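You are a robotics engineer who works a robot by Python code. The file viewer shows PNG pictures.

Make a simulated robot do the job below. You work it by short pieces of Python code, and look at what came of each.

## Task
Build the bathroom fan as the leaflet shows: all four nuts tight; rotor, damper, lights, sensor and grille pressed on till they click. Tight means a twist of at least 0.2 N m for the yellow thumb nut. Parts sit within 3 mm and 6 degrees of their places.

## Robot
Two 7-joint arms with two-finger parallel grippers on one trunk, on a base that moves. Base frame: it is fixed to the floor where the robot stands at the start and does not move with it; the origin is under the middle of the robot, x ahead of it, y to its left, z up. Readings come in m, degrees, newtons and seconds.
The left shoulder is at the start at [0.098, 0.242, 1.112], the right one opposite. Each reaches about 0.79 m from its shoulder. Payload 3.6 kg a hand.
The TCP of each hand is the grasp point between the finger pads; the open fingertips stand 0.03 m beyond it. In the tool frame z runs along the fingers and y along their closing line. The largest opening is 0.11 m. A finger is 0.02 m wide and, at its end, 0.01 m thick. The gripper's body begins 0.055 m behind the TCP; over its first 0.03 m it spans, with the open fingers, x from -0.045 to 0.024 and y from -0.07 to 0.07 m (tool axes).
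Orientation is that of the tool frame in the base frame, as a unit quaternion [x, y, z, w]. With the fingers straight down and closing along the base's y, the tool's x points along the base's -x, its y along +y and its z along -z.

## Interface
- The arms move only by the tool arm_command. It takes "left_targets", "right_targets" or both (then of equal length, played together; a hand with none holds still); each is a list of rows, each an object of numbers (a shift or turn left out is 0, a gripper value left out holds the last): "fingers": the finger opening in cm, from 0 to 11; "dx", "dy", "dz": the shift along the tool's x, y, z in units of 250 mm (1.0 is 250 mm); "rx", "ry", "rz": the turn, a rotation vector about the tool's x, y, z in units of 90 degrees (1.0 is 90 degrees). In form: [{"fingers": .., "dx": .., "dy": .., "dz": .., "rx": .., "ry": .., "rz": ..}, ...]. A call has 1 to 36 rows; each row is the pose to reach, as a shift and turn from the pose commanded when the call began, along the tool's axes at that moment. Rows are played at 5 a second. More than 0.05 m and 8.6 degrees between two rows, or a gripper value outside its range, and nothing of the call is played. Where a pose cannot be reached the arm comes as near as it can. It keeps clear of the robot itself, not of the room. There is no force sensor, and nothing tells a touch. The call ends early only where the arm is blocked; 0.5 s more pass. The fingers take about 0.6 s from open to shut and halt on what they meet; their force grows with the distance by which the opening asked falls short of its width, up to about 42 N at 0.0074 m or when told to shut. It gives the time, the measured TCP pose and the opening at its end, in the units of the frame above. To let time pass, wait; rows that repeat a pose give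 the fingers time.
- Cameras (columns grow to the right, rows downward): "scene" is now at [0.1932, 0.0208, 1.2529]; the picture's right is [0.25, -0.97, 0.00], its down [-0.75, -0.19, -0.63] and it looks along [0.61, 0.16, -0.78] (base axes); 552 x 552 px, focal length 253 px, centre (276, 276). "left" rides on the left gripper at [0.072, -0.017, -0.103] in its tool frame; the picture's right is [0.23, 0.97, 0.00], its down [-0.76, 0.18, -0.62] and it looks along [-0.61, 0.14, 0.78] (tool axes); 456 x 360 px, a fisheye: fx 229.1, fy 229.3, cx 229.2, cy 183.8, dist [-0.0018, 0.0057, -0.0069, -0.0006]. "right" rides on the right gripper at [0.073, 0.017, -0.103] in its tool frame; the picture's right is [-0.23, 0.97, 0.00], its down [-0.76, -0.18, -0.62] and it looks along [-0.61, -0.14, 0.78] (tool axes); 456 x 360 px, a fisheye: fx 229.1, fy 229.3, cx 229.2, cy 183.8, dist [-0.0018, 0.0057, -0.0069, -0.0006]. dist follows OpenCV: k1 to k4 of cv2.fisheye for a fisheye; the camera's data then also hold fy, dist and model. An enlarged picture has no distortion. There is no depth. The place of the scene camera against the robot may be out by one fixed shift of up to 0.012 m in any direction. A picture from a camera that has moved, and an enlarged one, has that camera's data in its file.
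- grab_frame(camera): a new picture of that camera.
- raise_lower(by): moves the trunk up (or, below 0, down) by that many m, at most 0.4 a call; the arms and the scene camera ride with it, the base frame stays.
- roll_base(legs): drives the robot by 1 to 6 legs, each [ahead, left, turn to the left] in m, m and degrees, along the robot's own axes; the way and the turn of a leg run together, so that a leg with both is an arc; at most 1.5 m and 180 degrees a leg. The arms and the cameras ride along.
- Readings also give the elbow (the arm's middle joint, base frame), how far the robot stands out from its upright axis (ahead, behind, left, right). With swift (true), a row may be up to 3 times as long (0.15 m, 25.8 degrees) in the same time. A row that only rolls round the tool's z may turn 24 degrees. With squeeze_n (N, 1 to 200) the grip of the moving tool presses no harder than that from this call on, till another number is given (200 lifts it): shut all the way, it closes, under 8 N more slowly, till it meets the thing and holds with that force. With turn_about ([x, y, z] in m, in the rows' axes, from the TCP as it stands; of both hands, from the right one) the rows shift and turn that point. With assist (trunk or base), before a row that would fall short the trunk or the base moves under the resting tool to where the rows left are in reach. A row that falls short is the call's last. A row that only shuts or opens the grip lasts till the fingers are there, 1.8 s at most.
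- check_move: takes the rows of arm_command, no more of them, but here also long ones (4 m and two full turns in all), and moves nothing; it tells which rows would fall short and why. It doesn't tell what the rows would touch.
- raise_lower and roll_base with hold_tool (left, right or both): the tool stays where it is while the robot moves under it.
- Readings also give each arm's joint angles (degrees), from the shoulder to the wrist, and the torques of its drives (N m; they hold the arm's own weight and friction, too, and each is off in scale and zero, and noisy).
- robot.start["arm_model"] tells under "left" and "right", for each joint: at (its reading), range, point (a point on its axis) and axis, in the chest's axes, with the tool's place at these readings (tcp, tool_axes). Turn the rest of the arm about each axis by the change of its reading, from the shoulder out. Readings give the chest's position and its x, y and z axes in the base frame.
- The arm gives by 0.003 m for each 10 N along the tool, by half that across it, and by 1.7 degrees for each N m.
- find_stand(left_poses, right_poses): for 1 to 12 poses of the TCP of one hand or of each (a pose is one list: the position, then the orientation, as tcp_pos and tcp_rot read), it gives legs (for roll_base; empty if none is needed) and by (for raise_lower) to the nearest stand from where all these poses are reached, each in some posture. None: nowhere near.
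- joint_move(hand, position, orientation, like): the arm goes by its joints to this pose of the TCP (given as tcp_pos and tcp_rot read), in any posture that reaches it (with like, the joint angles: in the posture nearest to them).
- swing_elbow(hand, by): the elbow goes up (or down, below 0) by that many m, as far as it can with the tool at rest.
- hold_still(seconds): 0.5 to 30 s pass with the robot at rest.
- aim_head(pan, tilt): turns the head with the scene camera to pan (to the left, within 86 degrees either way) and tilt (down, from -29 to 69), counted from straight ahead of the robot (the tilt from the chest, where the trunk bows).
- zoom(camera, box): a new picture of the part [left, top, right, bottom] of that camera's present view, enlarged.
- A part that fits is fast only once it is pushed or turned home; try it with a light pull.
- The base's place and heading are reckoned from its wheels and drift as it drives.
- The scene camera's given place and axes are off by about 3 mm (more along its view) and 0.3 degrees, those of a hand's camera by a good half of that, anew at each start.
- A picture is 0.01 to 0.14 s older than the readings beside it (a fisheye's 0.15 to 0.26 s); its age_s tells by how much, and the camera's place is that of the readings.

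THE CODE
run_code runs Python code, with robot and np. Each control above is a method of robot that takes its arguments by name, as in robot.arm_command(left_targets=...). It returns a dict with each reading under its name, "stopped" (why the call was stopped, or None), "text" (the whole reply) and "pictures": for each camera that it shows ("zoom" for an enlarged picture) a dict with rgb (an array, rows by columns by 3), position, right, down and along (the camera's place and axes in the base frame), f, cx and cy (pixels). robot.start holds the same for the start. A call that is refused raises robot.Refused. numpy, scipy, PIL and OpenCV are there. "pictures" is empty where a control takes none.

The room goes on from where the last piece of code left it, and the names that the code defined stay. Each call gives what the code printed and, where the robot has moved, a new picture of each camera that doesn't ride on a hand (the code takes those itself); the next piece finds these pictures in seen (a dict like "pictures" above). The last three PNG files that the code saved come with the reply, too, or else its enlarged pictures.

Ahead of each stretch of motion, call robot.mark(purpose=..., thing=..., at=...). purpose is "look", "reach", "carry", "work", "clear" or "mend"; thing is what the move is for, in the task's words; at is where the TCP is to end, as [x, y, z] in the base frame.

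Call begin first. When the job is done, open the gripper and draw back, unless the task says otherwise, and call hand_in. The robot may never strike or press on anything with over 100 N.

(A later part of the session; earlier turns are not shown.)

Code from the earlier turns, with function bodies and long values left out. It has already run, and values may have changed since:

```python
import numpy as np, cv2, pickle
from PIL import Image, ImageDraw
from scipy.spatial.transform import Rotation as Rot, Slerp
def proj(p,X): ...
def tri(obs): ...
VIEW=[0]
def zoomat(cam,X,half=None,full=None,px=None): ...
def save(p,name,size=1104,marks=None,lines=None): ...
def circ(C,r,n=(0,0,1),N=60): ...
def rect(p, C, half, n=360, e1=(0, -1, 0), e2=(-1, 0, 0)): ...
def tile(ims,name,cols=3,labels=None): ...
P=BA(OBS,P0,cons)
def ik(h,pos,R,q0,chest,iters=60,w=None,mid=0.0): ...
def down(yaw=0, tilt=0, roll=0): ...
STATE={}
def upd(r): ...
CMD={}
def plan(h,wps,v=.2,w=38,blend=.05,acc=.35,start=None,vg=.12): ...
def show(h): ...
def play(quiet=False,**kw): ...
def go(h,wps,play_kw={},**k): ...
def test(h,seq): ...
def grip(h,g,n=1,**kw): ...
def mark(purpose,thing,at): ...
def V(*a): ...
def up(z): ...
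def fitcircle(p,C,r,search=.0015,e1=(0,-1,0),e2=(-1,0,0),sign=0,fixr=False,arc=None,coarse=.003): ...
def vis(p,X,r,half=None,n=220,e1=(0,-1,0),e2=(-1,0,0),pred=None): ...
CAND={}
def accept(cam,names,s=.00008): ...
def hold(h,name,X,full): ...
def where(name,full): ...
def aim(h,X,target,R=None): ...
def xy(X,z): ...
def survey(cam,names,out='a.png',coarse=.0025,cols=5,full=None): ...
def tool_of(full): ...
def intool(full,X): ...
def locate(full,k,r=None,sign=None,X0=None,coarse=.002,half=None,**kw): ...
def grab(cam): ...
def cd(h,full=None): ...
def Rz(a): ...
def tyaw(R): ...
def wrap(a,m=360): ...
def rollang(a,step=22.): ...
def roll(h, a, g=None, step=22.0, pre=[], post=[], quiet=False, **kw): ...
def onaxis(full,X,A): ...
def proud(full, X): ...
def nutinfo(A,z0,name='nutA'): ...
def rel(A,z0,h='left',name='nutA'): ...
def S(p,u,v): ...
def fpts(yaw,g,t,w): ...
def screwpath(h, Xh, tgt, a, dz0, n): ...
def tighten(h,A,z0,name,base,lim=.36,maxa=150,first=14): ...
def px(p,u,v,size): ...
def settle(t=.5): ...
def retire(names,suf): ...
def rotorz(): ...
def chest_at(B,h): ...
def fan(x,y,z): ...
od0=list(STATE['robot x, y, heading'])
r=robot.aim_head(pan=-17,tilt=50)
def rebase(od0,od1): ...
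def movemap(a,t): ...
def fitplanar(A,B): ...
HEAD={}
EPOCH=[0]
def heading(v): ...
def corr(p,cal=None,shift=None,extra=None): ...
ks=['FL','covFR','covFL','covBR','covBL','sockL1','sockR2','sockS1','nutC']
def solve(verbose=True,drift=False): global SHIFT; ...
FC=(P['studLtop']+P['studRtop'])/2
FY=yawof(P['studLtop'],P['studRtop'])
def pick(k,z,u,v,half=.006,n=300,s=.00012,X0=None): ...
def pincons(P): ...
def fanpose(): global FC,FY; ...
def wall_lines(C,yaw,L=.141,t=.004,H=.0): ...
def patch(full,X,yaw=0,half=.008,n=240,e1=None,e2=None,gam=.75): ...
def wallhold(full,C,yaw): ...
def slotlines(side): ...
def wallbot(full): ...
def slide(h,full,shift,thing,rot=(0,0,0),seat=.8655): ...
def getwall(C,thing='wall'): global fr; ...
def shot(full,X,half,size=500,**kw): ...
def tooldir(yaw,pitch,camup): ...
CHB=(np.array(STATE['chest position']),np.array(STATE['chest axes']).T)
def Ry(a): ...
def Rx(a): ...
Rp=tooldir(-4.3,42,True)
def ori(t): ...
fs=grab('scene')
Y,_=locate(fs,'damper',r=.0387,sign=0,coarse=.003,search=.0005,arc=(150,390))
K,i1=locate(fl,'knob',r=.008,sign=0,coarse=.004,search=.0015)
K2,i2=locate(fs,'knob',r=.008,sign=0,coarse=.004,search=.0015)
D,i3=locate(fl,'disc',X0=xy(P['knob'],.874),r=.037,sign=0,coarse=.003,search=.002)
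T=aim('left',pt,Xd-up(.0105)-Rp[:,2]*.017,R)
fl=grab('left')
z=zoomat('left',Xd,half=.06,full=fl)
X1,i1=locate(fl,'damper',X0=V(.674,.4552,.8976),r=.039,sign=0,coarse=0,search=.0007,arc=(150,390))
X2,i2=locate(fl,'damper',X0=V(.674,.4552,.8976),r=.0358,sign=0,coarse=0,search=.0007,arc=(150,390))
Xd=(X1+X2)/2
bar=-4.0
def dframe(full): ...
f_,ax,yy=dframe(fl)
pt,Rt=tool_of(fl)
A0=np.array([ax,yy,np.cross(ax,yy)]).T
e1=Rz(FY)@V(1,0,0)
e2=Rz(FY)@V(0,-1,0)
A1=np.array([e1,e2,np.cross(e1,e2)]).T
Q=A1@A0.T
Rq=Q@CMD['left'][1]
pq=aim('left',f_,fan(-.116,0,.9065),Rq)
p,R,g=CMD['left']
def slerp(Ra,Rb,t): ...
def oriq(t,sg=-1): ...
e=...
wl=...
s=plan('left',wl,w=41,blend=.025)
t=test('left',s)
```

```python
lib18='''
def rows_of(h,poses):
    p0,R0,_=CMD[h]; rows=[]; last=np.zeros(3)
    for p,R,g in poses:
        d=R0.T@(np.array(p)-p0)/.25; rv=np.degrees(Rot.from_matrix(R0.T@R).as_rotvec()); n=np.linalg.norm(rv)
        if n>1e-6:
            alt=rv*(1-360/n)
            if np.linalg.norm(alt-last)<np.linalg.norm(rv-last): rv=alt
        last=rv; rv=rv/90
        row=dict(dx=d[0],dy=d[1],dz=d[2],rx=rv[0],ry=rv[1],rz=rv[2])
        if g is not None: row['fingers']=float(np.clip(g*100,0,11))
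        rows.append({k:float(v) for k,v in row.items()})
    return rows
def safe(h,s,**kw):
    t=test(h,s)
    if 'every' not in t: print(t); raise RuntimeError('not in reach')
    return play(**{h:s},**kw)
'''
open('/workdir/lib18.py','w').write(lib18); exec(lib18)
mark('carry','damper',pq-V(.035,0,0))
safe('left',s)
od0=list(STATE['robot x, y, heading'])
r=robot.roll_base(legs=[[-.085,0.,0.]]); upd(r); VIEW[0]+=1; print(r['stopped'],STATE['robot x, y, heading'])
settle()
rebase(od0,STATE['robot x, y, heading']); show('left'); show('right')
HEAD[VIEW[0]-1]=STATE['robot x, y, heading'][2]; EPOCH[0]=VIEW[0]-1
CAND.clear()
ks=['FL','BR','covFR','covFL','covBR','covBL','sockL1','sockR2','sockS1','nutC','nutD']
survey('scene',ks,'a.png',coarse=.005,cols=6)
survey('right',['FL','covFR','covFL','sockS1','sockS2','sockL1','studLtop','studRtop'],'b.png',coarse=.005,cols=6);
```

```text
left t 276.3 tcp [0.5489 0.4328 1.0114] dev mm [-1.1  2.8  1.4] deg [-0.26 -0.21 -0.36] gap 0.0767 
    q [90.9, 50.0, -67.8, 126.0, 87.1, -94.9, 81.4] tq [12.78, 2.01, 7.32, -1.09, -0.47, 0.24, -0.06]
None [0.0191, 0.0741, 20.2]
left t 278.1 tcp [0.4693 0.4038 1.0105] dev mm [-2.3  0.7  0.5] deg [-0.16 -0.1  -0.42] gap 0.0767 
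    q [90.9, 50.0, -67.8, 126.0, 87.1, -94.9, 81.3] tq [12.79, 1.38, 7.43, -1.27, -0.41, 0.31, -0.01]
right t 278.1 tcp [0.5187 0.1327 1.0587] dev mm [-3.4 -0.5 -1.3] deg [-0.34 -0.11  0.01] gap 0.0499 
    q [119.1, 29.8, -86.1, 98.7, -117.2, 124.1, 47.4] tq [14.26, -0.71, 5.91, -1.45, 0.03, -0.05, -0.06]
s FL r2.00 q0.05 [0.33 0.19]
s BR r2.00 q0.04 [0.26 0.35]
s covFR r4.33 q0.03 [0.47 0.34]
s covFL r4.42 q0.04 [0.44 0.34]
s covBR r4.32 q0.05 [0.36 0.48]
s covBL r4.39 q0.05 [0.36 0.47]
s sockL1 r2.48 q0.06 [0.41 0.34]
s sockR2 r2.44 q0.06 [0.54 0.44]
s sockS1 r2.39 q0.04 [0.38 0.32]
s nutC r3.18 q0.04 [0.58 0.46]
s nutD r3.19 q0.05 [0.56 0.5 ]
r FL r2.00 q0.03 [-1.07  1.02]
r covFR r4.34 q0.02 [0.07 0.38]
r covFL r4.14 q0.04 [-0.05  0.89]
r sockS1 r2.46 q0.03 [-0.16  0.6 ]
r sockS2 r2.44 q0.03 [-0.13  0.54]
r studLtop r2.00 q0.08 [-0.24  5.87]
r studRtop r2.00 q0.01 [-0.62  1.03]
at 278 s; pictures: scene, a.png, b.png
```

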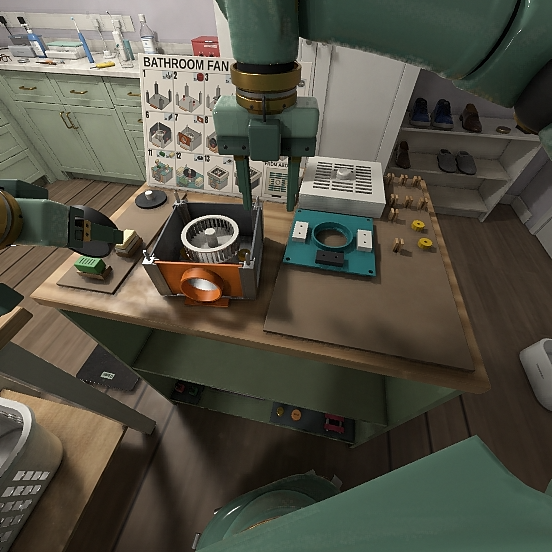

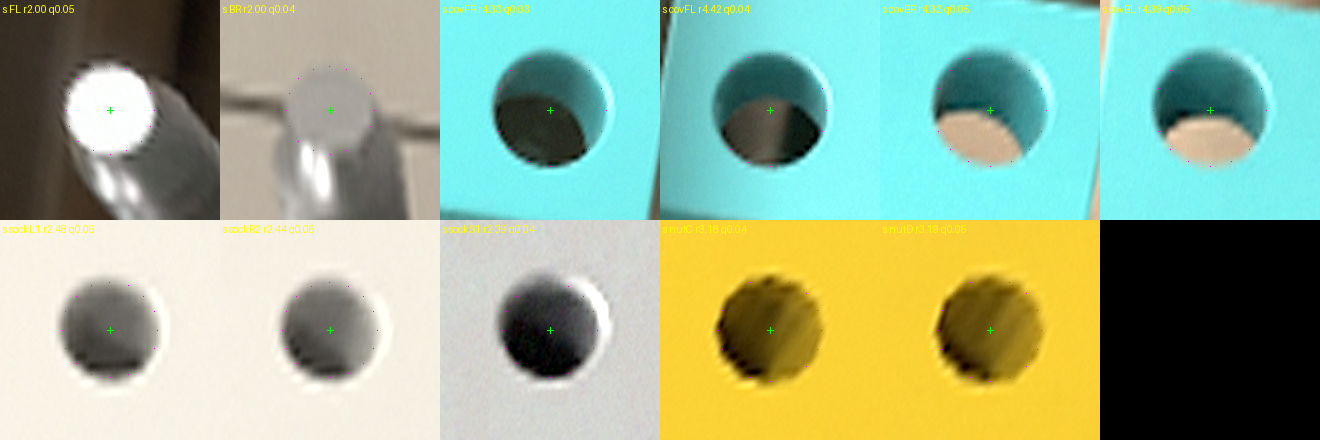

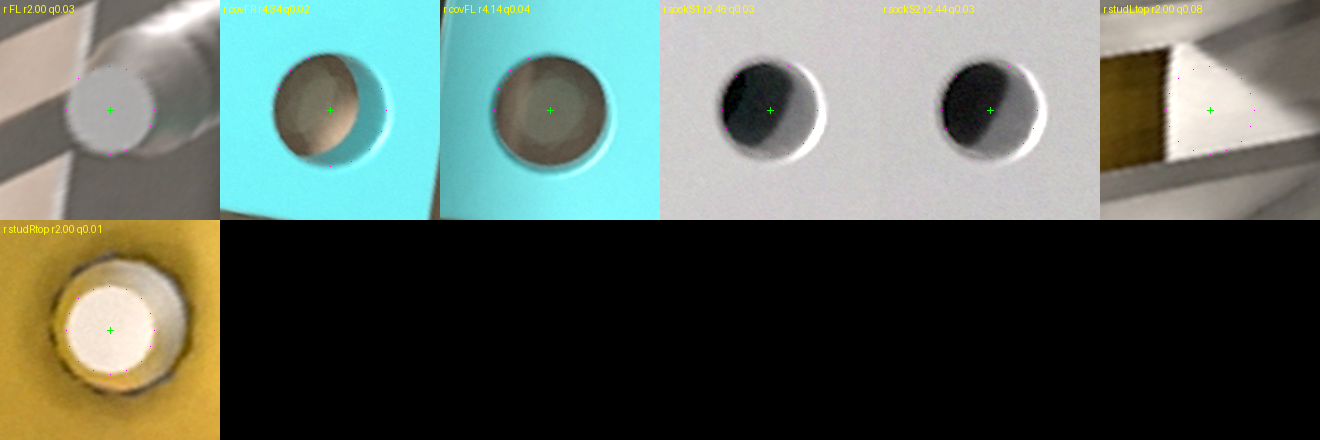

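```python
CAND.pop(('right','studLtop')); CAND.pop(('right','covFL'))
for c in ('scene','right'): accept(c,[k for (cc,k) in list(CAND) if cc==c],.0001)
solve(drift=True); fanpose()
fs=grab('scene'); fl=grab('left'); save(fl,'b.png',700)
E1=Rz(FY)@V(0,-1,0); E2=V(0,0,-1); AX=Rz(FY)@V(1,0,0)
C0=fan(-.1038,0,.9065); ims=[]; res={}
for full in (fs,fl):
    z=zoomat(full['cam'],C0,half=.05,full=full)
    for r_ in (.035,.032):
        X_,rr,q_=fitcircle(z,C0,r_,.001,e1=E1,e2=E2,coarse=.003); print(full['cam'],X_,Rz(-FY)@(X_-FC),rr,q_); res[full['cam'],r_]=(z,X_)
        ims.append(vis(z,X_,rr,half=.042,n=400,e1=E1,e2=E2))
tile(ims,'a.png',4)
print(dframe(fl))
```

```text
scene [0.006 0.449 0.187] [ 3.9   2.98 -1.55]
left [ 0.072 -0.069  0.069] [ 0.05 -0.15  1.05]
right [-0.066  0.096  0.104] [-0.96 -1.35 -0.77]
shift [-1.15 -2.36 -3.66] drift 0.064 [ 0.38 -0.1 ]
rms 0.22 bad [] {('right', 150): ([0.0, -0.01, -0.06], [0.3, -0.2, -0.3]), ('scene', 150): ([-0.01, -0.0, 0.01], [-0.1, 0.1, 0.0])}
fan [0.5595 0.2449 0.894 ] -0.32 0.02 0.9698115363178105 0.9737003654031486
scene [0.4557 0.2468 0.9035] [-0.1038  0.0013  0.0095] 0.03521393957323615 0.06138413367329472
scene [0.4557 0.2468 0.9035] [-0.1038  0.0013  0.0095] 0.03218400339794282 0.05357202371989926
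left [0.4557 0.2424 0.9048] [-0.1038 -0.0031  0.0108] 0.03554179508882499 0.11979821594921099
left [0.4557 0.2423 0.9048] [-0.1038 -0.0031  0.0108] 0.032448415849601515 0.09597856365864366
(array([0.4714, 0.4036, 0.9983]), array([ 0.9998, -0.0188, -0.0038]), array([-0.0188, -0.9998,  0.012 ]))
at 278 s; pictures: b.png, a.png
```

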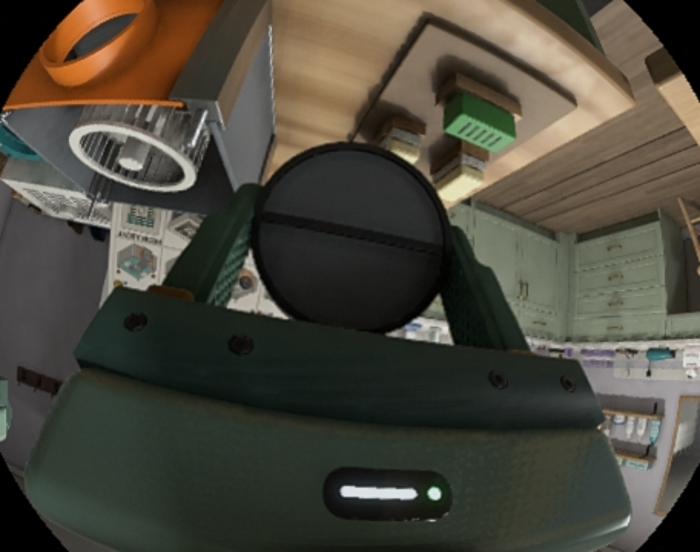

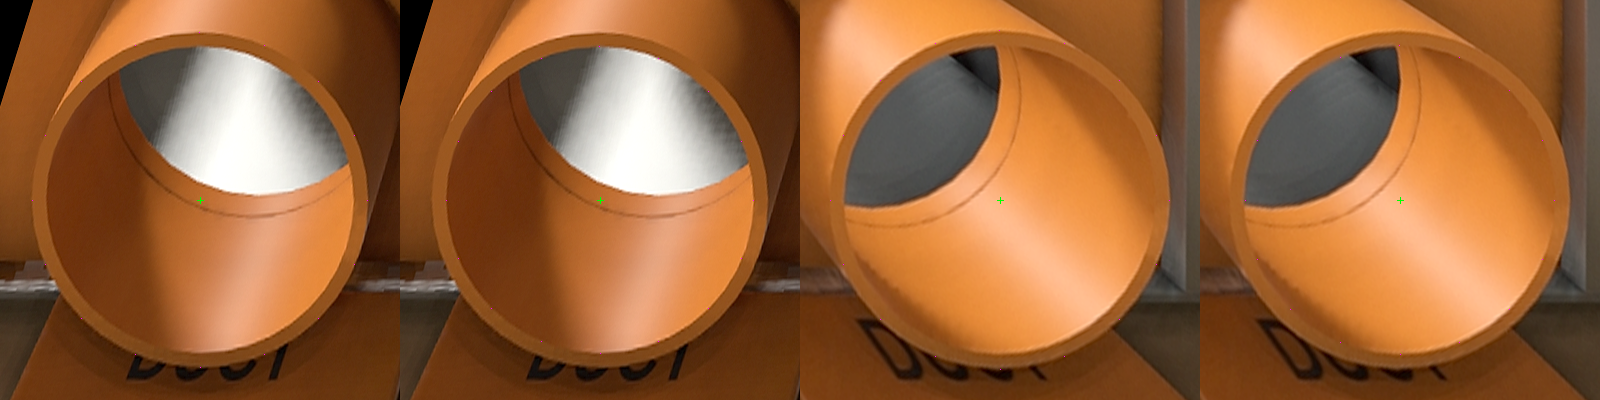

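```python
(z1,X1),(z2,X2)=res['scene',.032],res['left',.032]
Cc,e=tri([(corr(z1),proj(corr(z1),X1)),(corr(z2),proj(corr(z2),X2))]); print(Cc,Rz(-FY)@(Cc-xy(FC,0)),e)
P['duct']=fan(-.1058,.0003,.9064)
f_,ax,yy=dframe(fl)
A0=np.array([ax,yy,np.cross(ax,yy)]).T; A1=np.array([AX,E1,np.cross(AX,E1)]).T
Rq=A1@A0.T@CMD['left'][1]
T=aim('left',f_,P['duct']-AX*.042,Rq); print(T)
sl=plan('left',[(V(.418,.365,1.0),Rq),(V(T[0],.262,.95),),(T,)],blend=[.04,.02],v=.15)
Rr=Rz(FY)@Ry(-2)@down(180)
sr=plan('right',[(fan(-.069,0,1.005)+V(.002,0,0),Rr,.08)],v=.1)
mark('carry','damper',T)
t=robot.check_move(left_targets=rows_of('left',sl),right_targets=rows_of('right',(sr+[sr[-1]]*20)[:len(sl)]))['text']; print(len(sl),len(sr),t); assert 'short' not in t
play(left=sl,right=sr); settle()
fl=grab('left'); cd('left',fl); fr=grab('right'); cd('right',fr)
print(dframe(fl),where('db',fl)-P['duct'])
save(fl,'b.png',800); save(fr,'c.png',800)
```

```text
[0.4533 0.2453 0.9074] [-0.1063 -0.0002  0.9074] [0.000278825656515301, 0.00027882565651535793]
[0.412  0.2454 0.9181]
10 8 every row is in reach
left t 280.6 tcp [0.4098 0.2462 0.9183] dev mm [-2.2  0.8  0.2] deg [-0.32  0.13 -0.62] gap 0.0767 
    q [87.0, 25.8, -88.3, 137.2, 74.1, -117.4, 124.8] tq [12.1, 0.77, 6.75, 0.37, -0.52, -0.03, -0.1]
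right t 280.6 tcp [0.4902 0.2442 1.0048] dev mm [-2.3 -1.1 -0.2] deg [-0.45 -0.18 -0.26] gap 0.0804 
    q [112.5, 10.5, -87.3, 87.3, -122.1, 117.5, 58.3] tq [15.5, 0.26, 5.98, -0.84, 0.04, -0.1, -0.04]
  fused tcp [0.4098 0.2465 0.9185] dev [-2.17  1.11  0.34] [-0.31  0.16 -0.67]
  fused tcp [0.4905 0.2443 1.0045] dev [-2.02 -1.05 -0.54] [-0.46 -0.12 -0.23]
(array([0.4111, 0.2462, 0.9063]), array([ 0.9999, -0.0103, -0.0042]), array([-0.0103, -0.9999,  0.0032])) [-0.0126  0.0001 -0.0002]
at 281 s; pictures: scene, b.png, c.png
```

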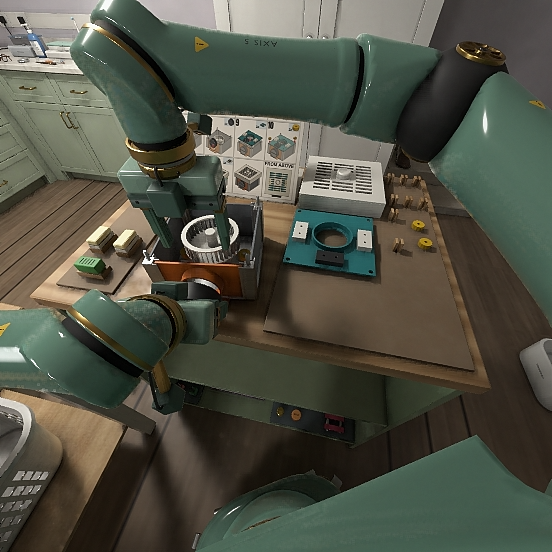

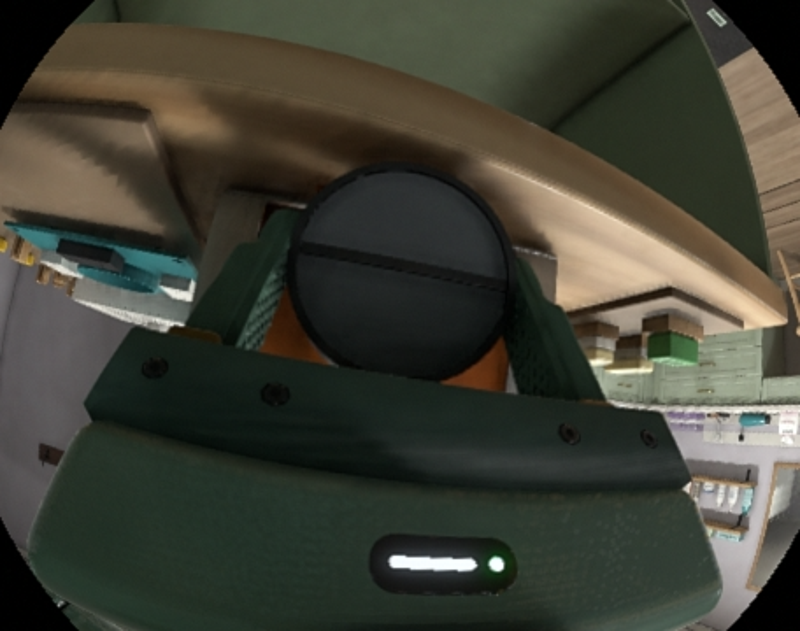

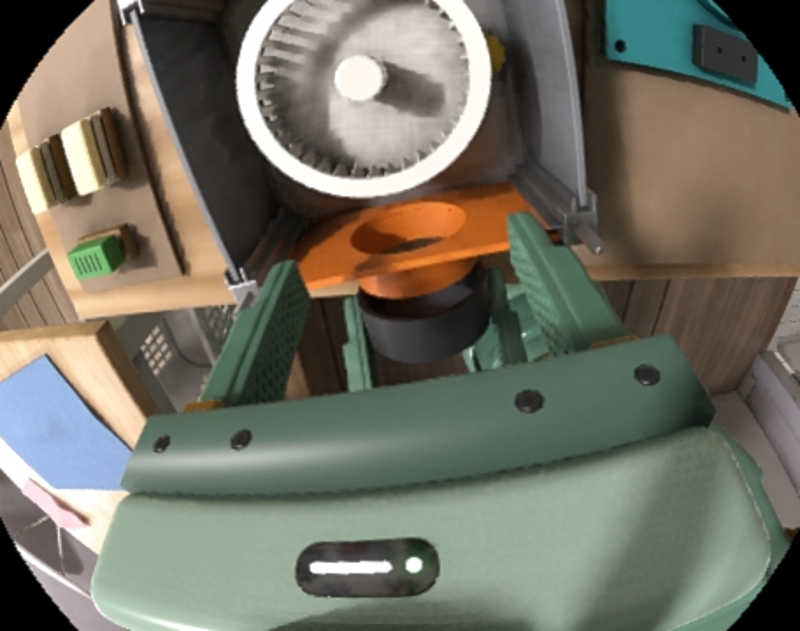

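```python
fs=grab('scene'); Db=where('db',fl); Df=where('df',fl)
zr=zoomat('right',(Db+P['duct'])/2+up(.015),half=.05,full=fr); zs=zoomat('scene',(Db+P['duct'])/2+up(.015),half=.05,full=fs)
L=[circ(Db,.0392,AX),circ(P['duct'],.035,AX),circ(Df,.0392,AX)]
def bright(z,g=.6):
    q=dict(z); q['rgb']=(255*(z['rgb']/255.)**g).astype(np.uint8); return q
save(bright(zr),'a.png',1000,lines=L); save(bright(zs),'b.png',1000,lines=L)
zl=zoomat('left',P['duct']+AX*.016,half=.11,full=fl)
Ll=[[fan(-.09,sg*y,z_) for y,z_ in ((.09,.9495),(.09,.8615),(.066,.8615),(.066,.9495))] for sg in (1,-1)]
save(bright(zl),'c.png',1100,lines=Ll+[circ(Df,.0392,AX)])
```

```text
at 281 s; pictures: a.png, b.png, c.png
```

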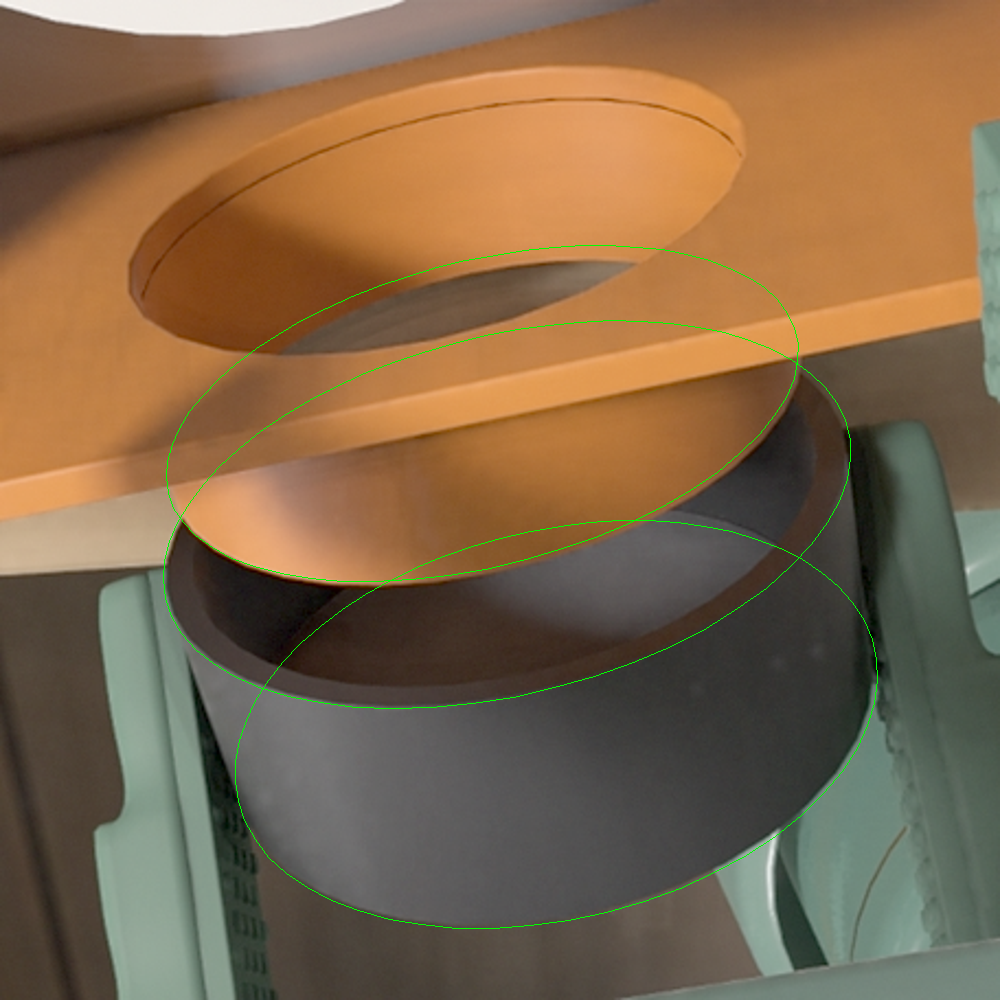

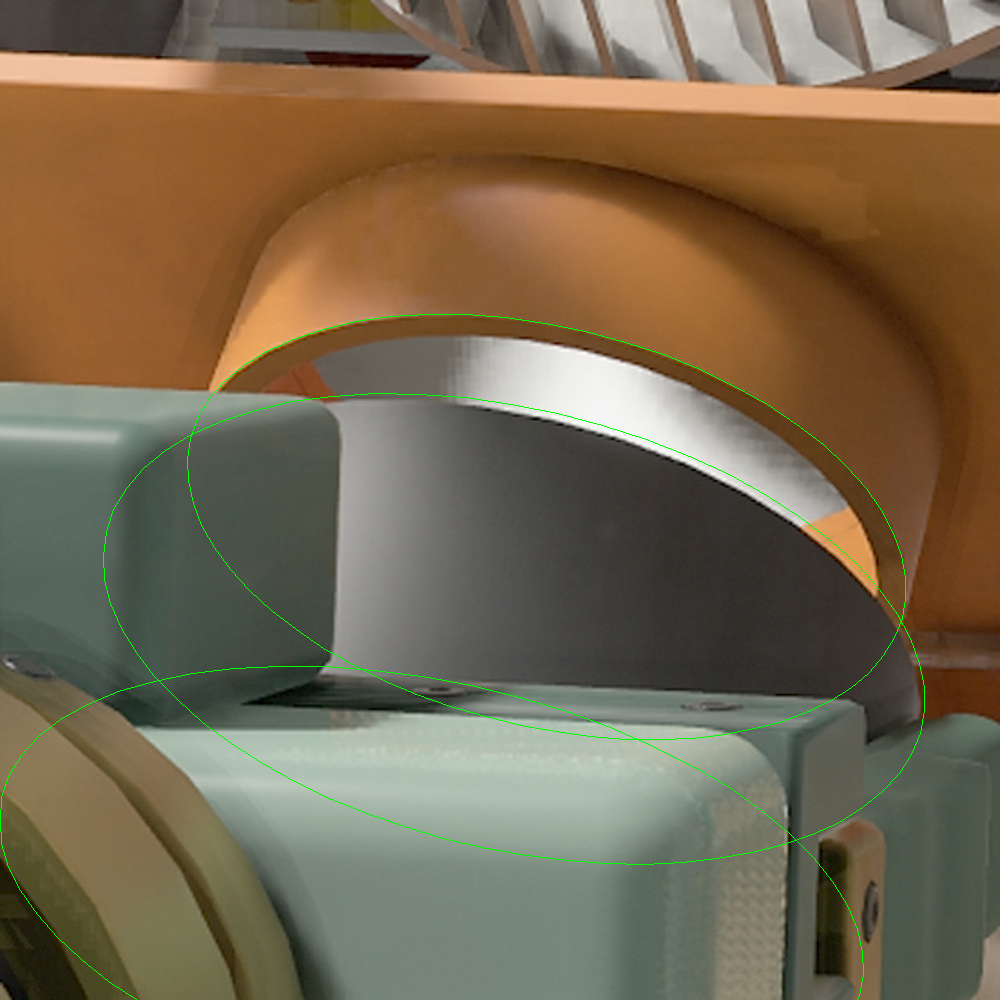

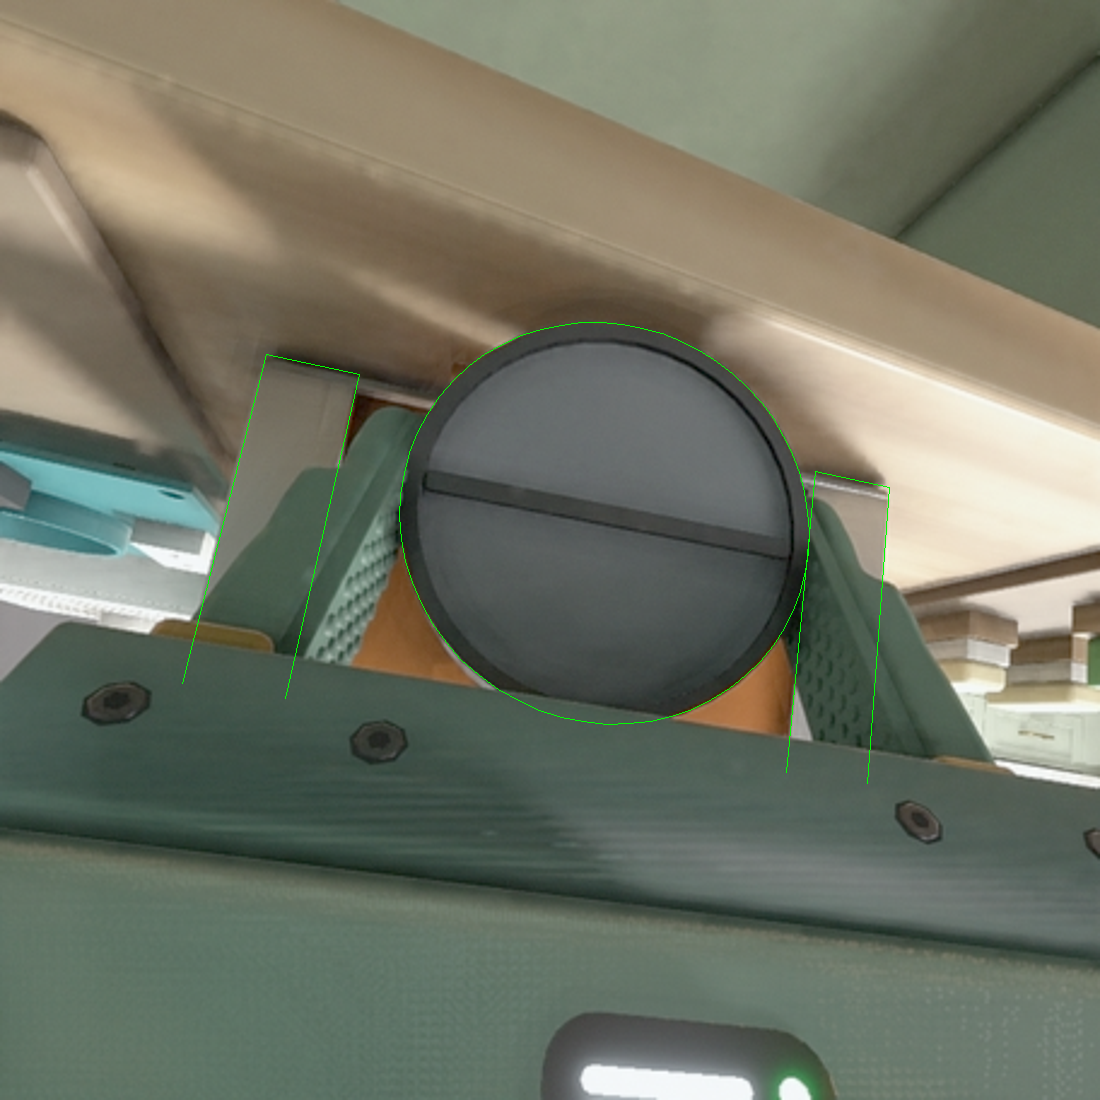

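```python
def rims(zr,zs,Db,arc_r=(200,340),arc_s=(265,345)):
    out={}
    for nm,C,r_,a1,a2 in (('collar',P['duct'],.035,arc_r,(215,355)),('damper',Db,.0391,(170,370),arc_s)):
        A_,_,q1=fitcircle(zr,C,r_,.0012,e1=E1,e2=E2,coarse=0,fixr=True,arc=a1); A_,_,q1=fitcircle(zr,A_,r_,.0005,e1=E1,e2=E2,coarse=0,fixr=True,arc=a1)
        B_,_,q2=fitcircle(zs,C,r_,.0018,e1=E1,e2=E2,coarse=0,fixr=True,arc=a2); B_,_,q2=fitcircle(zs,B_,r_,.0005,e1=E1,e2=E2,coarse=0,fixr=True,arc=a2)
        # use the top of the rim for the two rays
        X_,e=tri([(corr(zr),proj(corr(zr),A_+up(r_))),(corr(zs),proj(corr(zs),B_+up(r_)))]); out[nm]=(A_,B_,X_-up(r_))
        print(nm,'right',np.round((A_-C)*1000,2),q1,'scene',np.round((B_-C)*1000,2),q2,'tri',X_-up(r_),np.round(e[0]*1000,2))
    print('damper-collar: right',np.round((out['damper'][0]-out['collar'][0])*1000,2),'tri',np.round((out['damper'][2]-out['collar'][2])*1000,2))
    return out
o=rims(zr,zs,Db)
ims=[patch(fl,fan(-.09,sg*.09,.8645),e1=E1,e2=E2,n=300,gam=.6) for sg in (1,-1)]
tile(ims,'a.png',2)
```

```text
collar right [-0.   -0.43  0.82] 0.0452688442856633 scene [-0.   -0.06 -0.21] 0.03642515369716165 tri [0.4534 0.2455 0.9067] 0.05
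damper right [-0.   -0.14 -0.28] 0.055082955885991325 scene [ 0.    0.8  -0.95] 0.03964420997726894 tri [0.4408 0.2462 0.9056] 0.36
damper-collar: right [-12.59   0.42  -1.34] tri [-12.54   0.68  -1.03]
at 281 s; pictures: a.png
```

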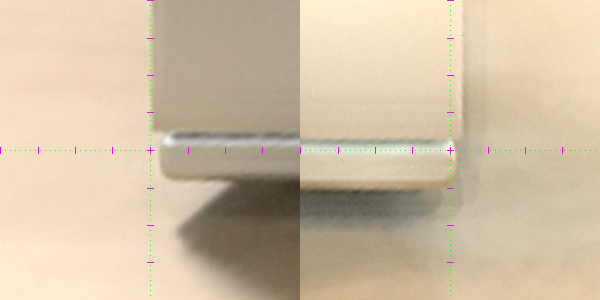

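```python
R=Rz(.27)@Ry(-.24)@CMD['left'][1]
T=aim('left',Db,Db+AX*.0095+V(0,-.0005,.001),R)
mark('carry','damper',T+AX*.022)
go('left',[(T,R)],v=.03); settle()
fl=grab('left'); cd('left',fl); fr=grab('right'); fs=grab('scene')
Db=where('db',fl); print(dframe(fl),(Db-P['duct'])*1000)
zr=zoomat('right',(Db+P['duct'])/2+up(.015),half=.05,full=fr); zs=zoomat('scene',(Db+P['duct'])/2+up(.015),half=.05,full=fs)
o=rims(zr,zs,Db)
L=[circ(o['damper'][0],.0391,AX),circ(o['collar'][0],.035,AX)]
save(bright(zr),'a.png',800,lines=L); save(bright(zs),'b.png',600)
tile([patch(fl,fan(-.09,sg*.09,.8645),e1=E1,e2=E2,n=300,gam=.6) for sg in (1,-1)],'c.png',2)
```

```text
left t 282.1 tcp [0.419  0.2452 0.9188] dev mm [-2.4  0.5 -0.2] deg [-0.44  0.   -0.57] gap 0.0767 
    q [87.0, 25.4, -87.9, 135.5, 73.4, -116.5, 123.6] tq [12.19, 0.43, 6.81, 0.18, -0.62, -0.03, -0.1]
  fused tcp [0.4197 0.246  0.9188] dev [-1.69  1.32 -0.22] [-0.4  -0.04 -0.46]
(array([0.4212, 0.2458, 0.9066]), array([ 1.    , -0.002 ,  0.0034]), array([-0.002 , -1.    ,  0.0049])) [-2.5359 -0.0842  0.3118]
collar right [-0.   -0.3   0.75] 0.036232228674986544 scene [-0.   -0.01 -0.25] 0.047328690316917964 tri [0.4534 0.2456 0.9066] 0.02
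damper right [ 0.01  1.21 -1.32] 0.17434054932741866 scene [ 0.01  1.24 -0.92] 0.14579906175038806 tri [0.4513 0.247  0.9056] 0.07
damper-collar: right [-2.53  1.42 -1.76] tri [-2.04  1.39 -0.97]
at 283 s; pictures: scene, a.png, b.png, c.png
```

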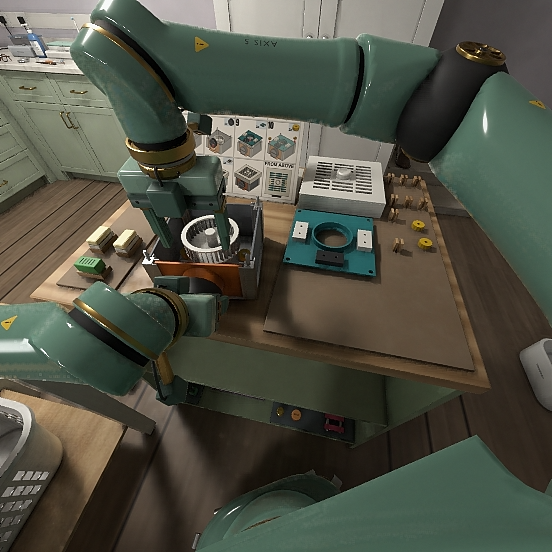

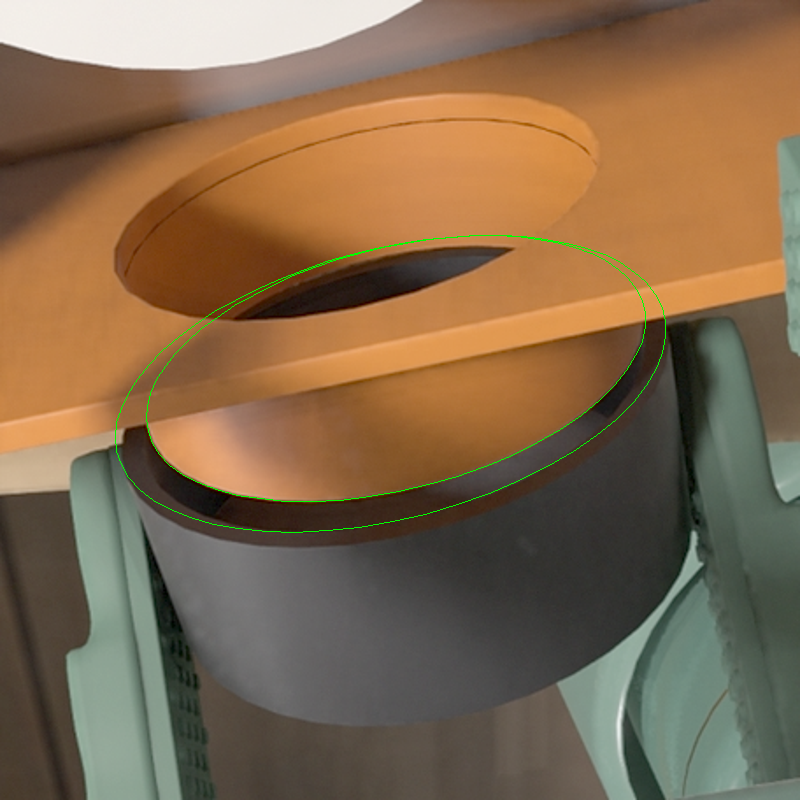

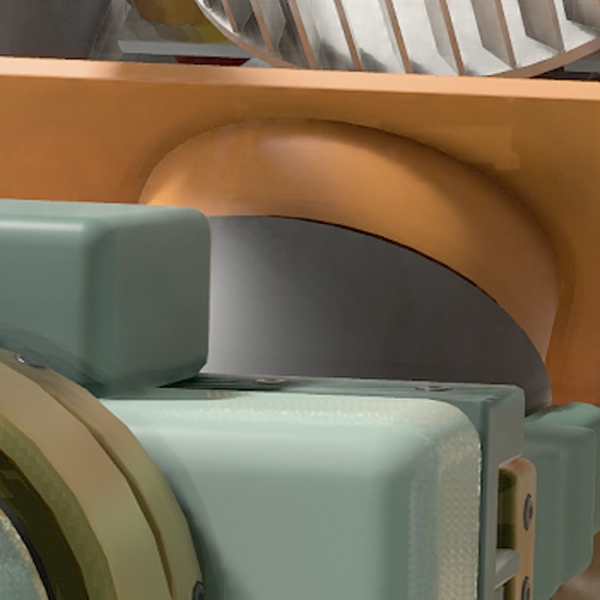

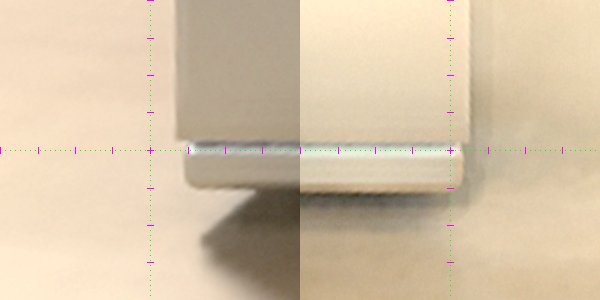

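```python
ims=[]
for r_,sg in ((.0391,0),(.0356,0)):
    A_,_,q1=fitcircle(zr,Db+V(0,0,.001),r_,.0007,e1=E1,e2=E2,coarse=0,fixr=True,arc=(185,355)); A_,_,q1=fitcircle(zr,A_,r_,.0004,e1=E1,e2=E2,coarse=0,fixr=True,arc=(185,355))
    print(r_,np.round((A_-o['collar'][0])*1000,2),q1); ims.append(vis(bright(zr),A_,r_,half=.044,n=550,e1=E1,e2=E2))
tile(ims,'a.png',2)
B_,_,q2=fitcircle(zs,Db,.0391,.0008,e1=E1,e2=E2,coarse=0,fixr=True,arc=(265,330)); print(np.round((B_-o['collar'][1])*1000,2),q2)
```

```text
0.0391 [-2.53  0.71  1.64] 0.10859476273699516
0.0356 [-2.53  1.05  1.93] 0.12031390766289063
[-2.53  0.46 -0.55] 0.01058714214352205
at 283 s; pictures: a.png
```

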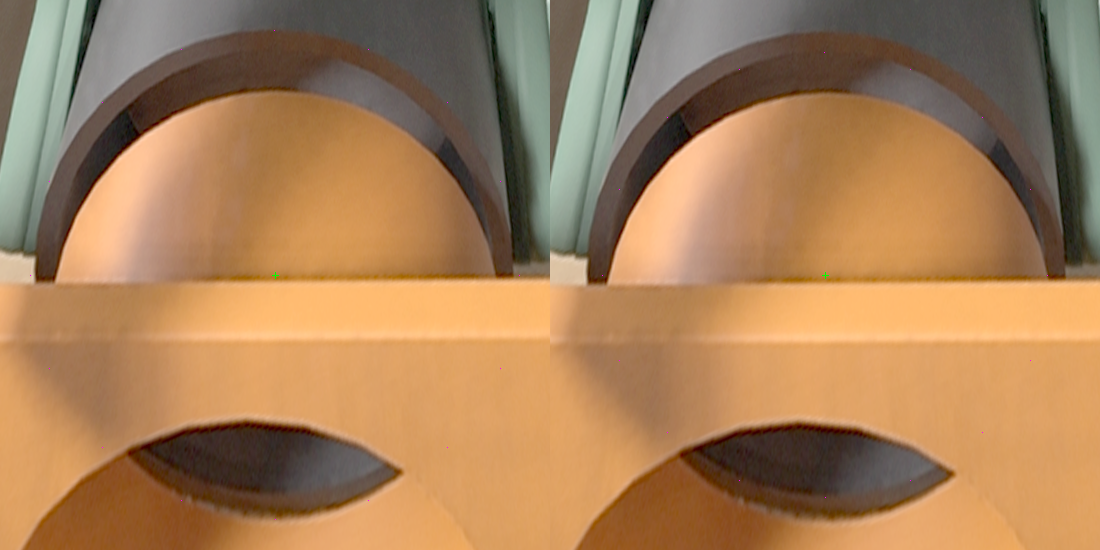

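```python
import re
src={}
for i in range(1,19):
    try: t=open(f'/workdir/lib{i}.py').read()
    except Exception as e: print(i,e); continue
    for m in re.finditer(r'^def (\w+)\(.*?(?=^\S|\Z)',t,flags=re.S|re.M):
        pass
    import ast
    try:
        tr=ast.parse(t)
        for nd in tr.body:
            if isinstance(nd,ast.FunctionDef): src[nd.name]=ast.get_source_segment(t,nd)
    except Exception as e: print(i,e)
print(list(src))
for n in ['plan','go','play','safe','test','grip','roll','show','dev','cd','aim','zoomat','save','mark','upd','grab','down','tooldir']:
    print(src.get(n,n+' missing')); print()
```

```text
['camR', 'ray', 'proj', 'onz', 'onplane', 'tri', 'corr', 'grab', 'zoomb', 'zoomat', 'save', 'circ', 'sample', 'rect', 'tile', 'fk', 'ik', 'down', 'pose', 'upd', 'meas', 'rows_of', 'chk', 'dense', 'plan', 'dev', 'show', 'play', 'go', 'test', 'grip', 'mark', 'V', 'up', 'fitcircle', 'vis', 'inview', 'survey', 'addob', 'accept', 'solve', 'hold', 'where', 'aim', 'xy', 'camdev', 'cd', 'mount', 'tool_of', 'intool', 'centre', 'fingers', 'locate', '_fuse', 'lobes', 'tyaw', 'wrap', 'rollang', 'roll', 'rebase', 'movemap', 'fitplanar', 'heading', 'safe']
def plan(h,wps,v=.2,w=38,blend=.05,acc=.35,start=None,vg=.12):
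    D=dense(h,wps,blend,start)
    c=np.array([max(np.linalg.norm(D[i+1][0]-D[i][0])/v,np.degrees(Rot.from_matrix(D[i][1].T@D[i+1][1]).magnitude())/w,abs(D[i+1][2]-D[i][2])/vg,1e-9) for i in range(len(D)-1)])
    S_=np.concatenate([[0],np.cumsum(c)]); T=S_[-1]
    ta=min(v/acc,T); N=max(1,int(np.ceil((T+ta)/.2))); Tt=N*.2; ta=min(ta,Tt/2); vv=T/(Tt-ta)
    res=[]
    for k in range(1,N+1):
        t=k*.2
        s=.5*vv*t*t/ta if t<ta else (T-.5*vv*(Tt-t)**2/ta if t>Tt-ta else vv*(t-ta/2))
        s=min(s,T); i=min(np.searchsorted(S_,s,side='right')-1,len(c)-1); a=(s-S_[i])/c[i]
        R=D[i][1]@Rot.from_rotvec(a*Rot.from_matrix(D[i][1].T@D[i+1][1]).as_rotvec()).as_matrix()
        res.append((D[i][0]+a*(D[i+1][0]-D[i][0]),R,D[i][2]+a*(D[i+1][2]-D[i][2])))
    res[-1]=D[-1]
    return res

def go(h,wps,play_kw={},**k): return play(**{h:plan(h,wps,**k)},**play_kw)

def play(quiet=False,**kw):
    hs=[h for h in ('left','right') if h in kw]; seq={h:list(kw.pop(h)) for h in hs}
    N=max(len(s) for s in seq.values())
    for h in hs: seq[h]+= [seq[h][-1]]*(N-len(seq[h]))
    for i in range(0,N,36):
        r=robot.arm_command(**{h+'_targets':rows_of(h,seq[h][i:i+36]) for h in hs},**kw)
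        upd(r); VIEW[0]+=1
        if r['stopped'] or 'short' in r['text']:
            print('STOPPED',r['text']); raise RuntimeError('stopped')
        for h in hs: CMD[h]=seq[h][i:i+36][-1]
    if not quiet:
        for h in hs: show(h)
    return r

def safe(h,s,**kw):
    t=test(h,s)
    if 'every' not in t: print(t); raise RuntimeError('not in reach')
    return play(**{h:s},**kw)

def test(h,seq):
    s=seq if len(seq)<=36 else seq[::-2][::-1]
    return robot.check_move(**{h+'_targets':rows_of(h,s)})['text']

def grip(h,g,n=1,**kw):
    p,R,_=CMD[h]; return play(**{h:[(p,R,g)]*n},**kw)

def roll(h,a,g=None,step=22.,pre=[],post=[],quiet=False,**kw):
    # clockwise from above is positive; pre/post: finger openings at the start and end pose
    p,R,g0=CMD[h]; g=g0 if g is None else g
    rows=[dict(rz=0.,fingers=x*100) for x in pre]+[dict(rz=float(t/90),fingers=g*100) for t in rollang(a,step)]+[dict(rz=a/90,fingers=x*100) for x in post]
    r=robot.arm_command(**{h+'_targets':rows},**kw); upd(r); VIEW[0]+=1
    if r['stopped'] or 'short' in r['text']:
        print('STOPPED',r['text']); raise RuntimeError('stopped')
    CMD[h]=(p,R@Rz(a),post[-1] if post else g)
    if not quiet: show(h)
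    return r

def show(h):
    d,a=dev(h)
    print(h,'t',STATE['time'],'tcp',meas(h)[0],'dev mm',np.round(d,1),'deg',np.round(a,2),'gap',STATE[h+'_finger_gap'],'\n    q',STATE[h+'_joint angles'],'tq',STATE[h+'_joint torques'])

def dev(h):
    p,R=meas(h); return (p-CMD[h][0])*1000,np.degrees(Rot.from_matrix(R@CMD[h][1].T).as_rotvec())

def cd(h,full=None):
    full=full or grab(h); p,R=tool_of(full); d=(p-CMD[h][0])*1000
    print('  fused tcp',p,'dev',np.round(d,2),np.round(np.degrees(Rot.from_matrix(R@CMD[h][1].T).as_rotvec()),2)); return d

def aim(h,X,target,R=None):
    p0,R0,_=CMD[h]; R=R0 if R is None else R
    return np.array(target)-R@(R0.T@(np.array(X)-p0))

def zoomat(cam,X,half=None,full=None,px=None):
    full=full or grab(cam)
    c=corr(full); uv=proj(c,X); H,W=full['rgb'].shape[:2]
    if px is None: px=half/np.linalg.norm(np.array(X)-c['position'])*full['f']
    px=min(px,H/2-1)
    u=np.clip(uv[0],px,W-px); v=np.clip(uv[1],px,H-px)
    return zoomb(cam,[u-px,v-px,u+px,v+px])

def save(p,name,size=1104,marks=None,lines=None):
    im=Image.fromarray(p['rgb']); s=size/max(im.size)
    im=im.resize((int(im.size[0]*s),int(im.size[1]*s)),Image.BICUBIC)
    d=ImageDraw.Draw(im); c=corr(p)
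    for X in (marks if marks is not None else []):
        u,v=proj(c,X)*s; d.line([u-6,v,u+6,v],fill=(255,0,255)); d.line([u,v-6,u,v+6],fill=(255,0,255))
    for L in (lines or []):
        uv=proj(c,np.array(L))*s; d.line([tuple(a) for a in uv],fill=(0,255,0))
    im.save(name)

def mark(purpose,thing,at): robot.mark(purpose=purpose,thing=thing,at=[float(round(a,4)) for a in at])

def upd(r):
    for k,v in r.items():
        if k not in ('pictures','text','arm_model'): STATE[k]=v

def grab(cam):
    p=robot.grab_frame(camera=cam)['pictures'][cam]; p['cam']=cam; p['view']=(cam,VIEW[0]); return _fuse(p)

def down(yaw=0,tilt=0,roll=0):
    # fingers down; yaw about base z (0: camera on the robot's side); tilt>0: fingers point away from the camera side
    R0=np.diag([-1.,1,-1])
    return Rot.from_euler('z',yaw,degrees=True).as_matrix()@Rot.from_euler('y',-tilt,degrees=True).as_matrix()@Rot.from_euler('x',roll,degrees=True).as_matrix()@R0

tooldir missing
at 283 s; pictures: none, as the robot has not moved
```

```python
show('left'); show('right')
fs=grab('scene'); fl=grab('left'); fr=grab('right')
save(zoomat('scene',P['duct'],half=.13,full=fs),'a.png',900)
save(fr,'b.png',900); save(fl,'c.png',900)
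print(dframe(fl), where('db',fl), P['duct'], AX)
```

```text
left t 282.6 tcp [0.4189 0.2452 0.9188] dev mm [-2.5  0.5 -0.2] deg [-0.44  0.   -0.57] gap 0.0767 
    q [87.0, 25.4, -87.9, 135.6, 73.4, -116.5, 123.7] tq [12.56, 0.54, 6.69, -0.01, -0.56, -0.09, -0.07]
right t 282.6 tcp [0.4902 0.2442 1.0048] dev mm [-2.3 -1.1 -0.2] deg [-0.45 -0.18 -0.26] gap 0.0804 
    q [112.5, 10.5, -87.3, 87.3, -122.1, 117.5, 58.3] tq [15.6, 0.15, 6.05, -0.74, -0.01, -0.14, -0.08]
(array([0.4212, 0.2458, 0.9066]), array([ 1.    , -0.002 ,  0.0034]), array([-0.002 , -1.    ,  0.0049])) [0.4512 0.2457 0.9067] [0.4537 0.2458 0.9064] [ 1.     -0.0055  0.    ]
at 283 s; pictures: a.png, b.png, c.png
```

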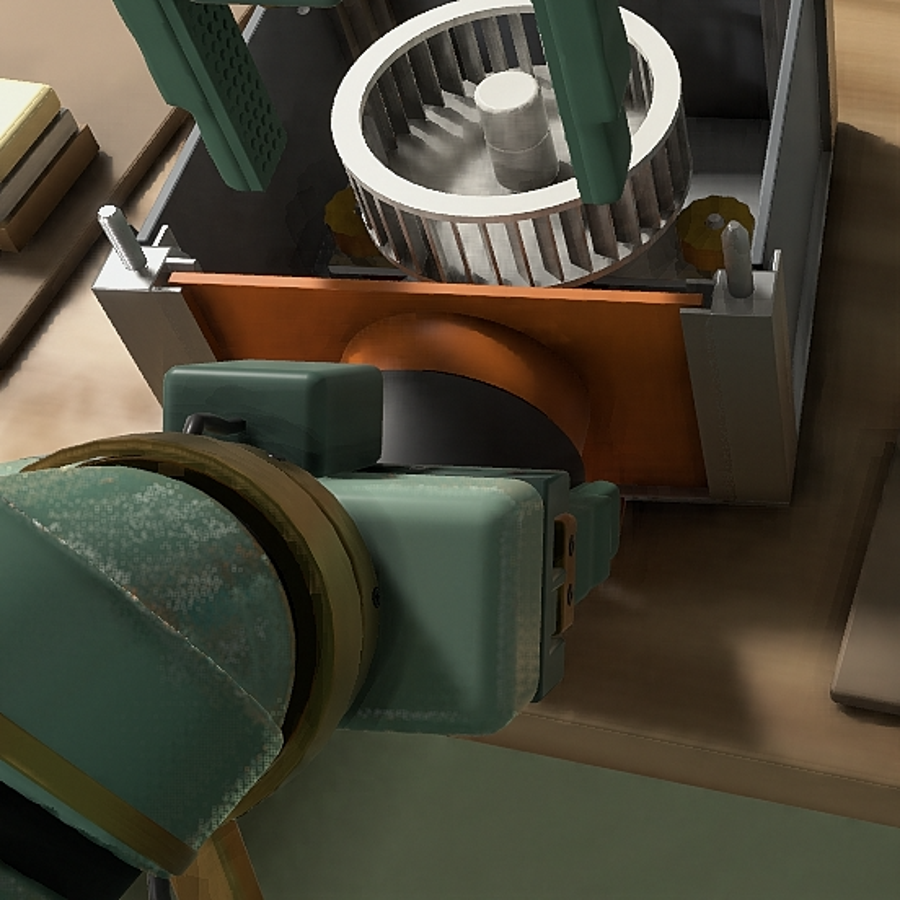

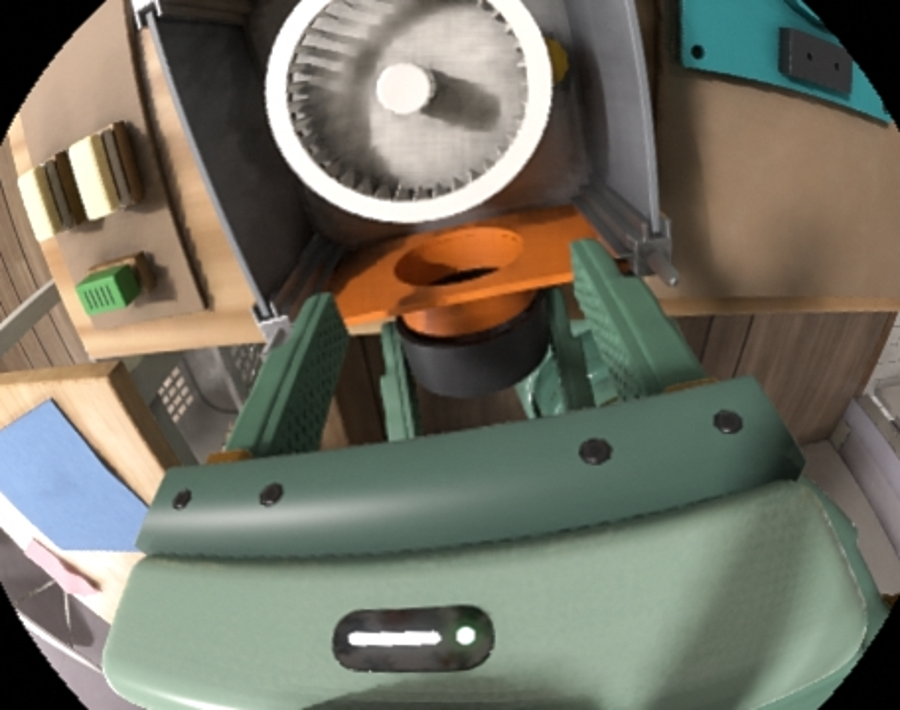

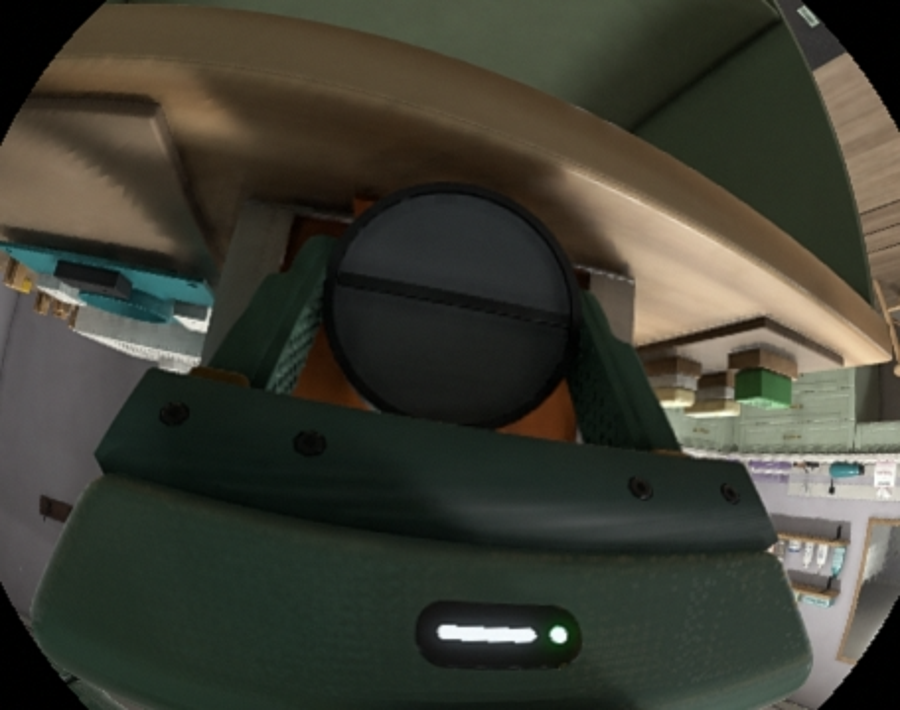

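```python
d0=cd('left',fl); F0=dframe(fl)[0]
p,R,g=CMD['left']; 
p1=p+V(0,-.0007,0)+AX*.0005; p2=p1+AX*.0075
mark('carry','damper',p2)
s=[(p1,R,g)]+[(p1+(p2-p1)*t,R,g) for t in (.2,.4,.6,.8,1)]
play(left=s); settle()
fl=grab('left'); d1=cd('left',fl); print('dev change',d1-d0, dframe(fl)[0]-F0)
fs=grab('scene'); fr=grab('right')
save(zoomat('scene',P['duct'],half=.06,full=fs),'a.png',700); save(zoomat('right',P['duct'],half=.06,full=fr),'b.png',700)
```

```text
fused tcp [0.4197 0.246  0.9188] dev [-1.69  1.32 -0.22] [-0.4  -0.04 -0.46]
left t 284.1 tcp [0.4261 0.2459 0.9195] dev mm [-3.3  2.   0.5] deg [-0.44  0.   -0.57] gap 0.0767 
    q [87.1, 24.9, -87.5, 134.2, 73.2, -115.7, 122.5] tq [12.14, -0.09, 6.94, 0.2, -0.66, -0.03, -0.1]
  fused tcp [0.426  0.2456 0.9194] dev [-3.39  1.68  0.39] [-0.35 -0.06 -0.42]
dev change [-1.7033  0.3614  0.6124] [ 0.0063 -0.0004  0.0006]
at 285 s; pictures: scene, a.png, b.png
```

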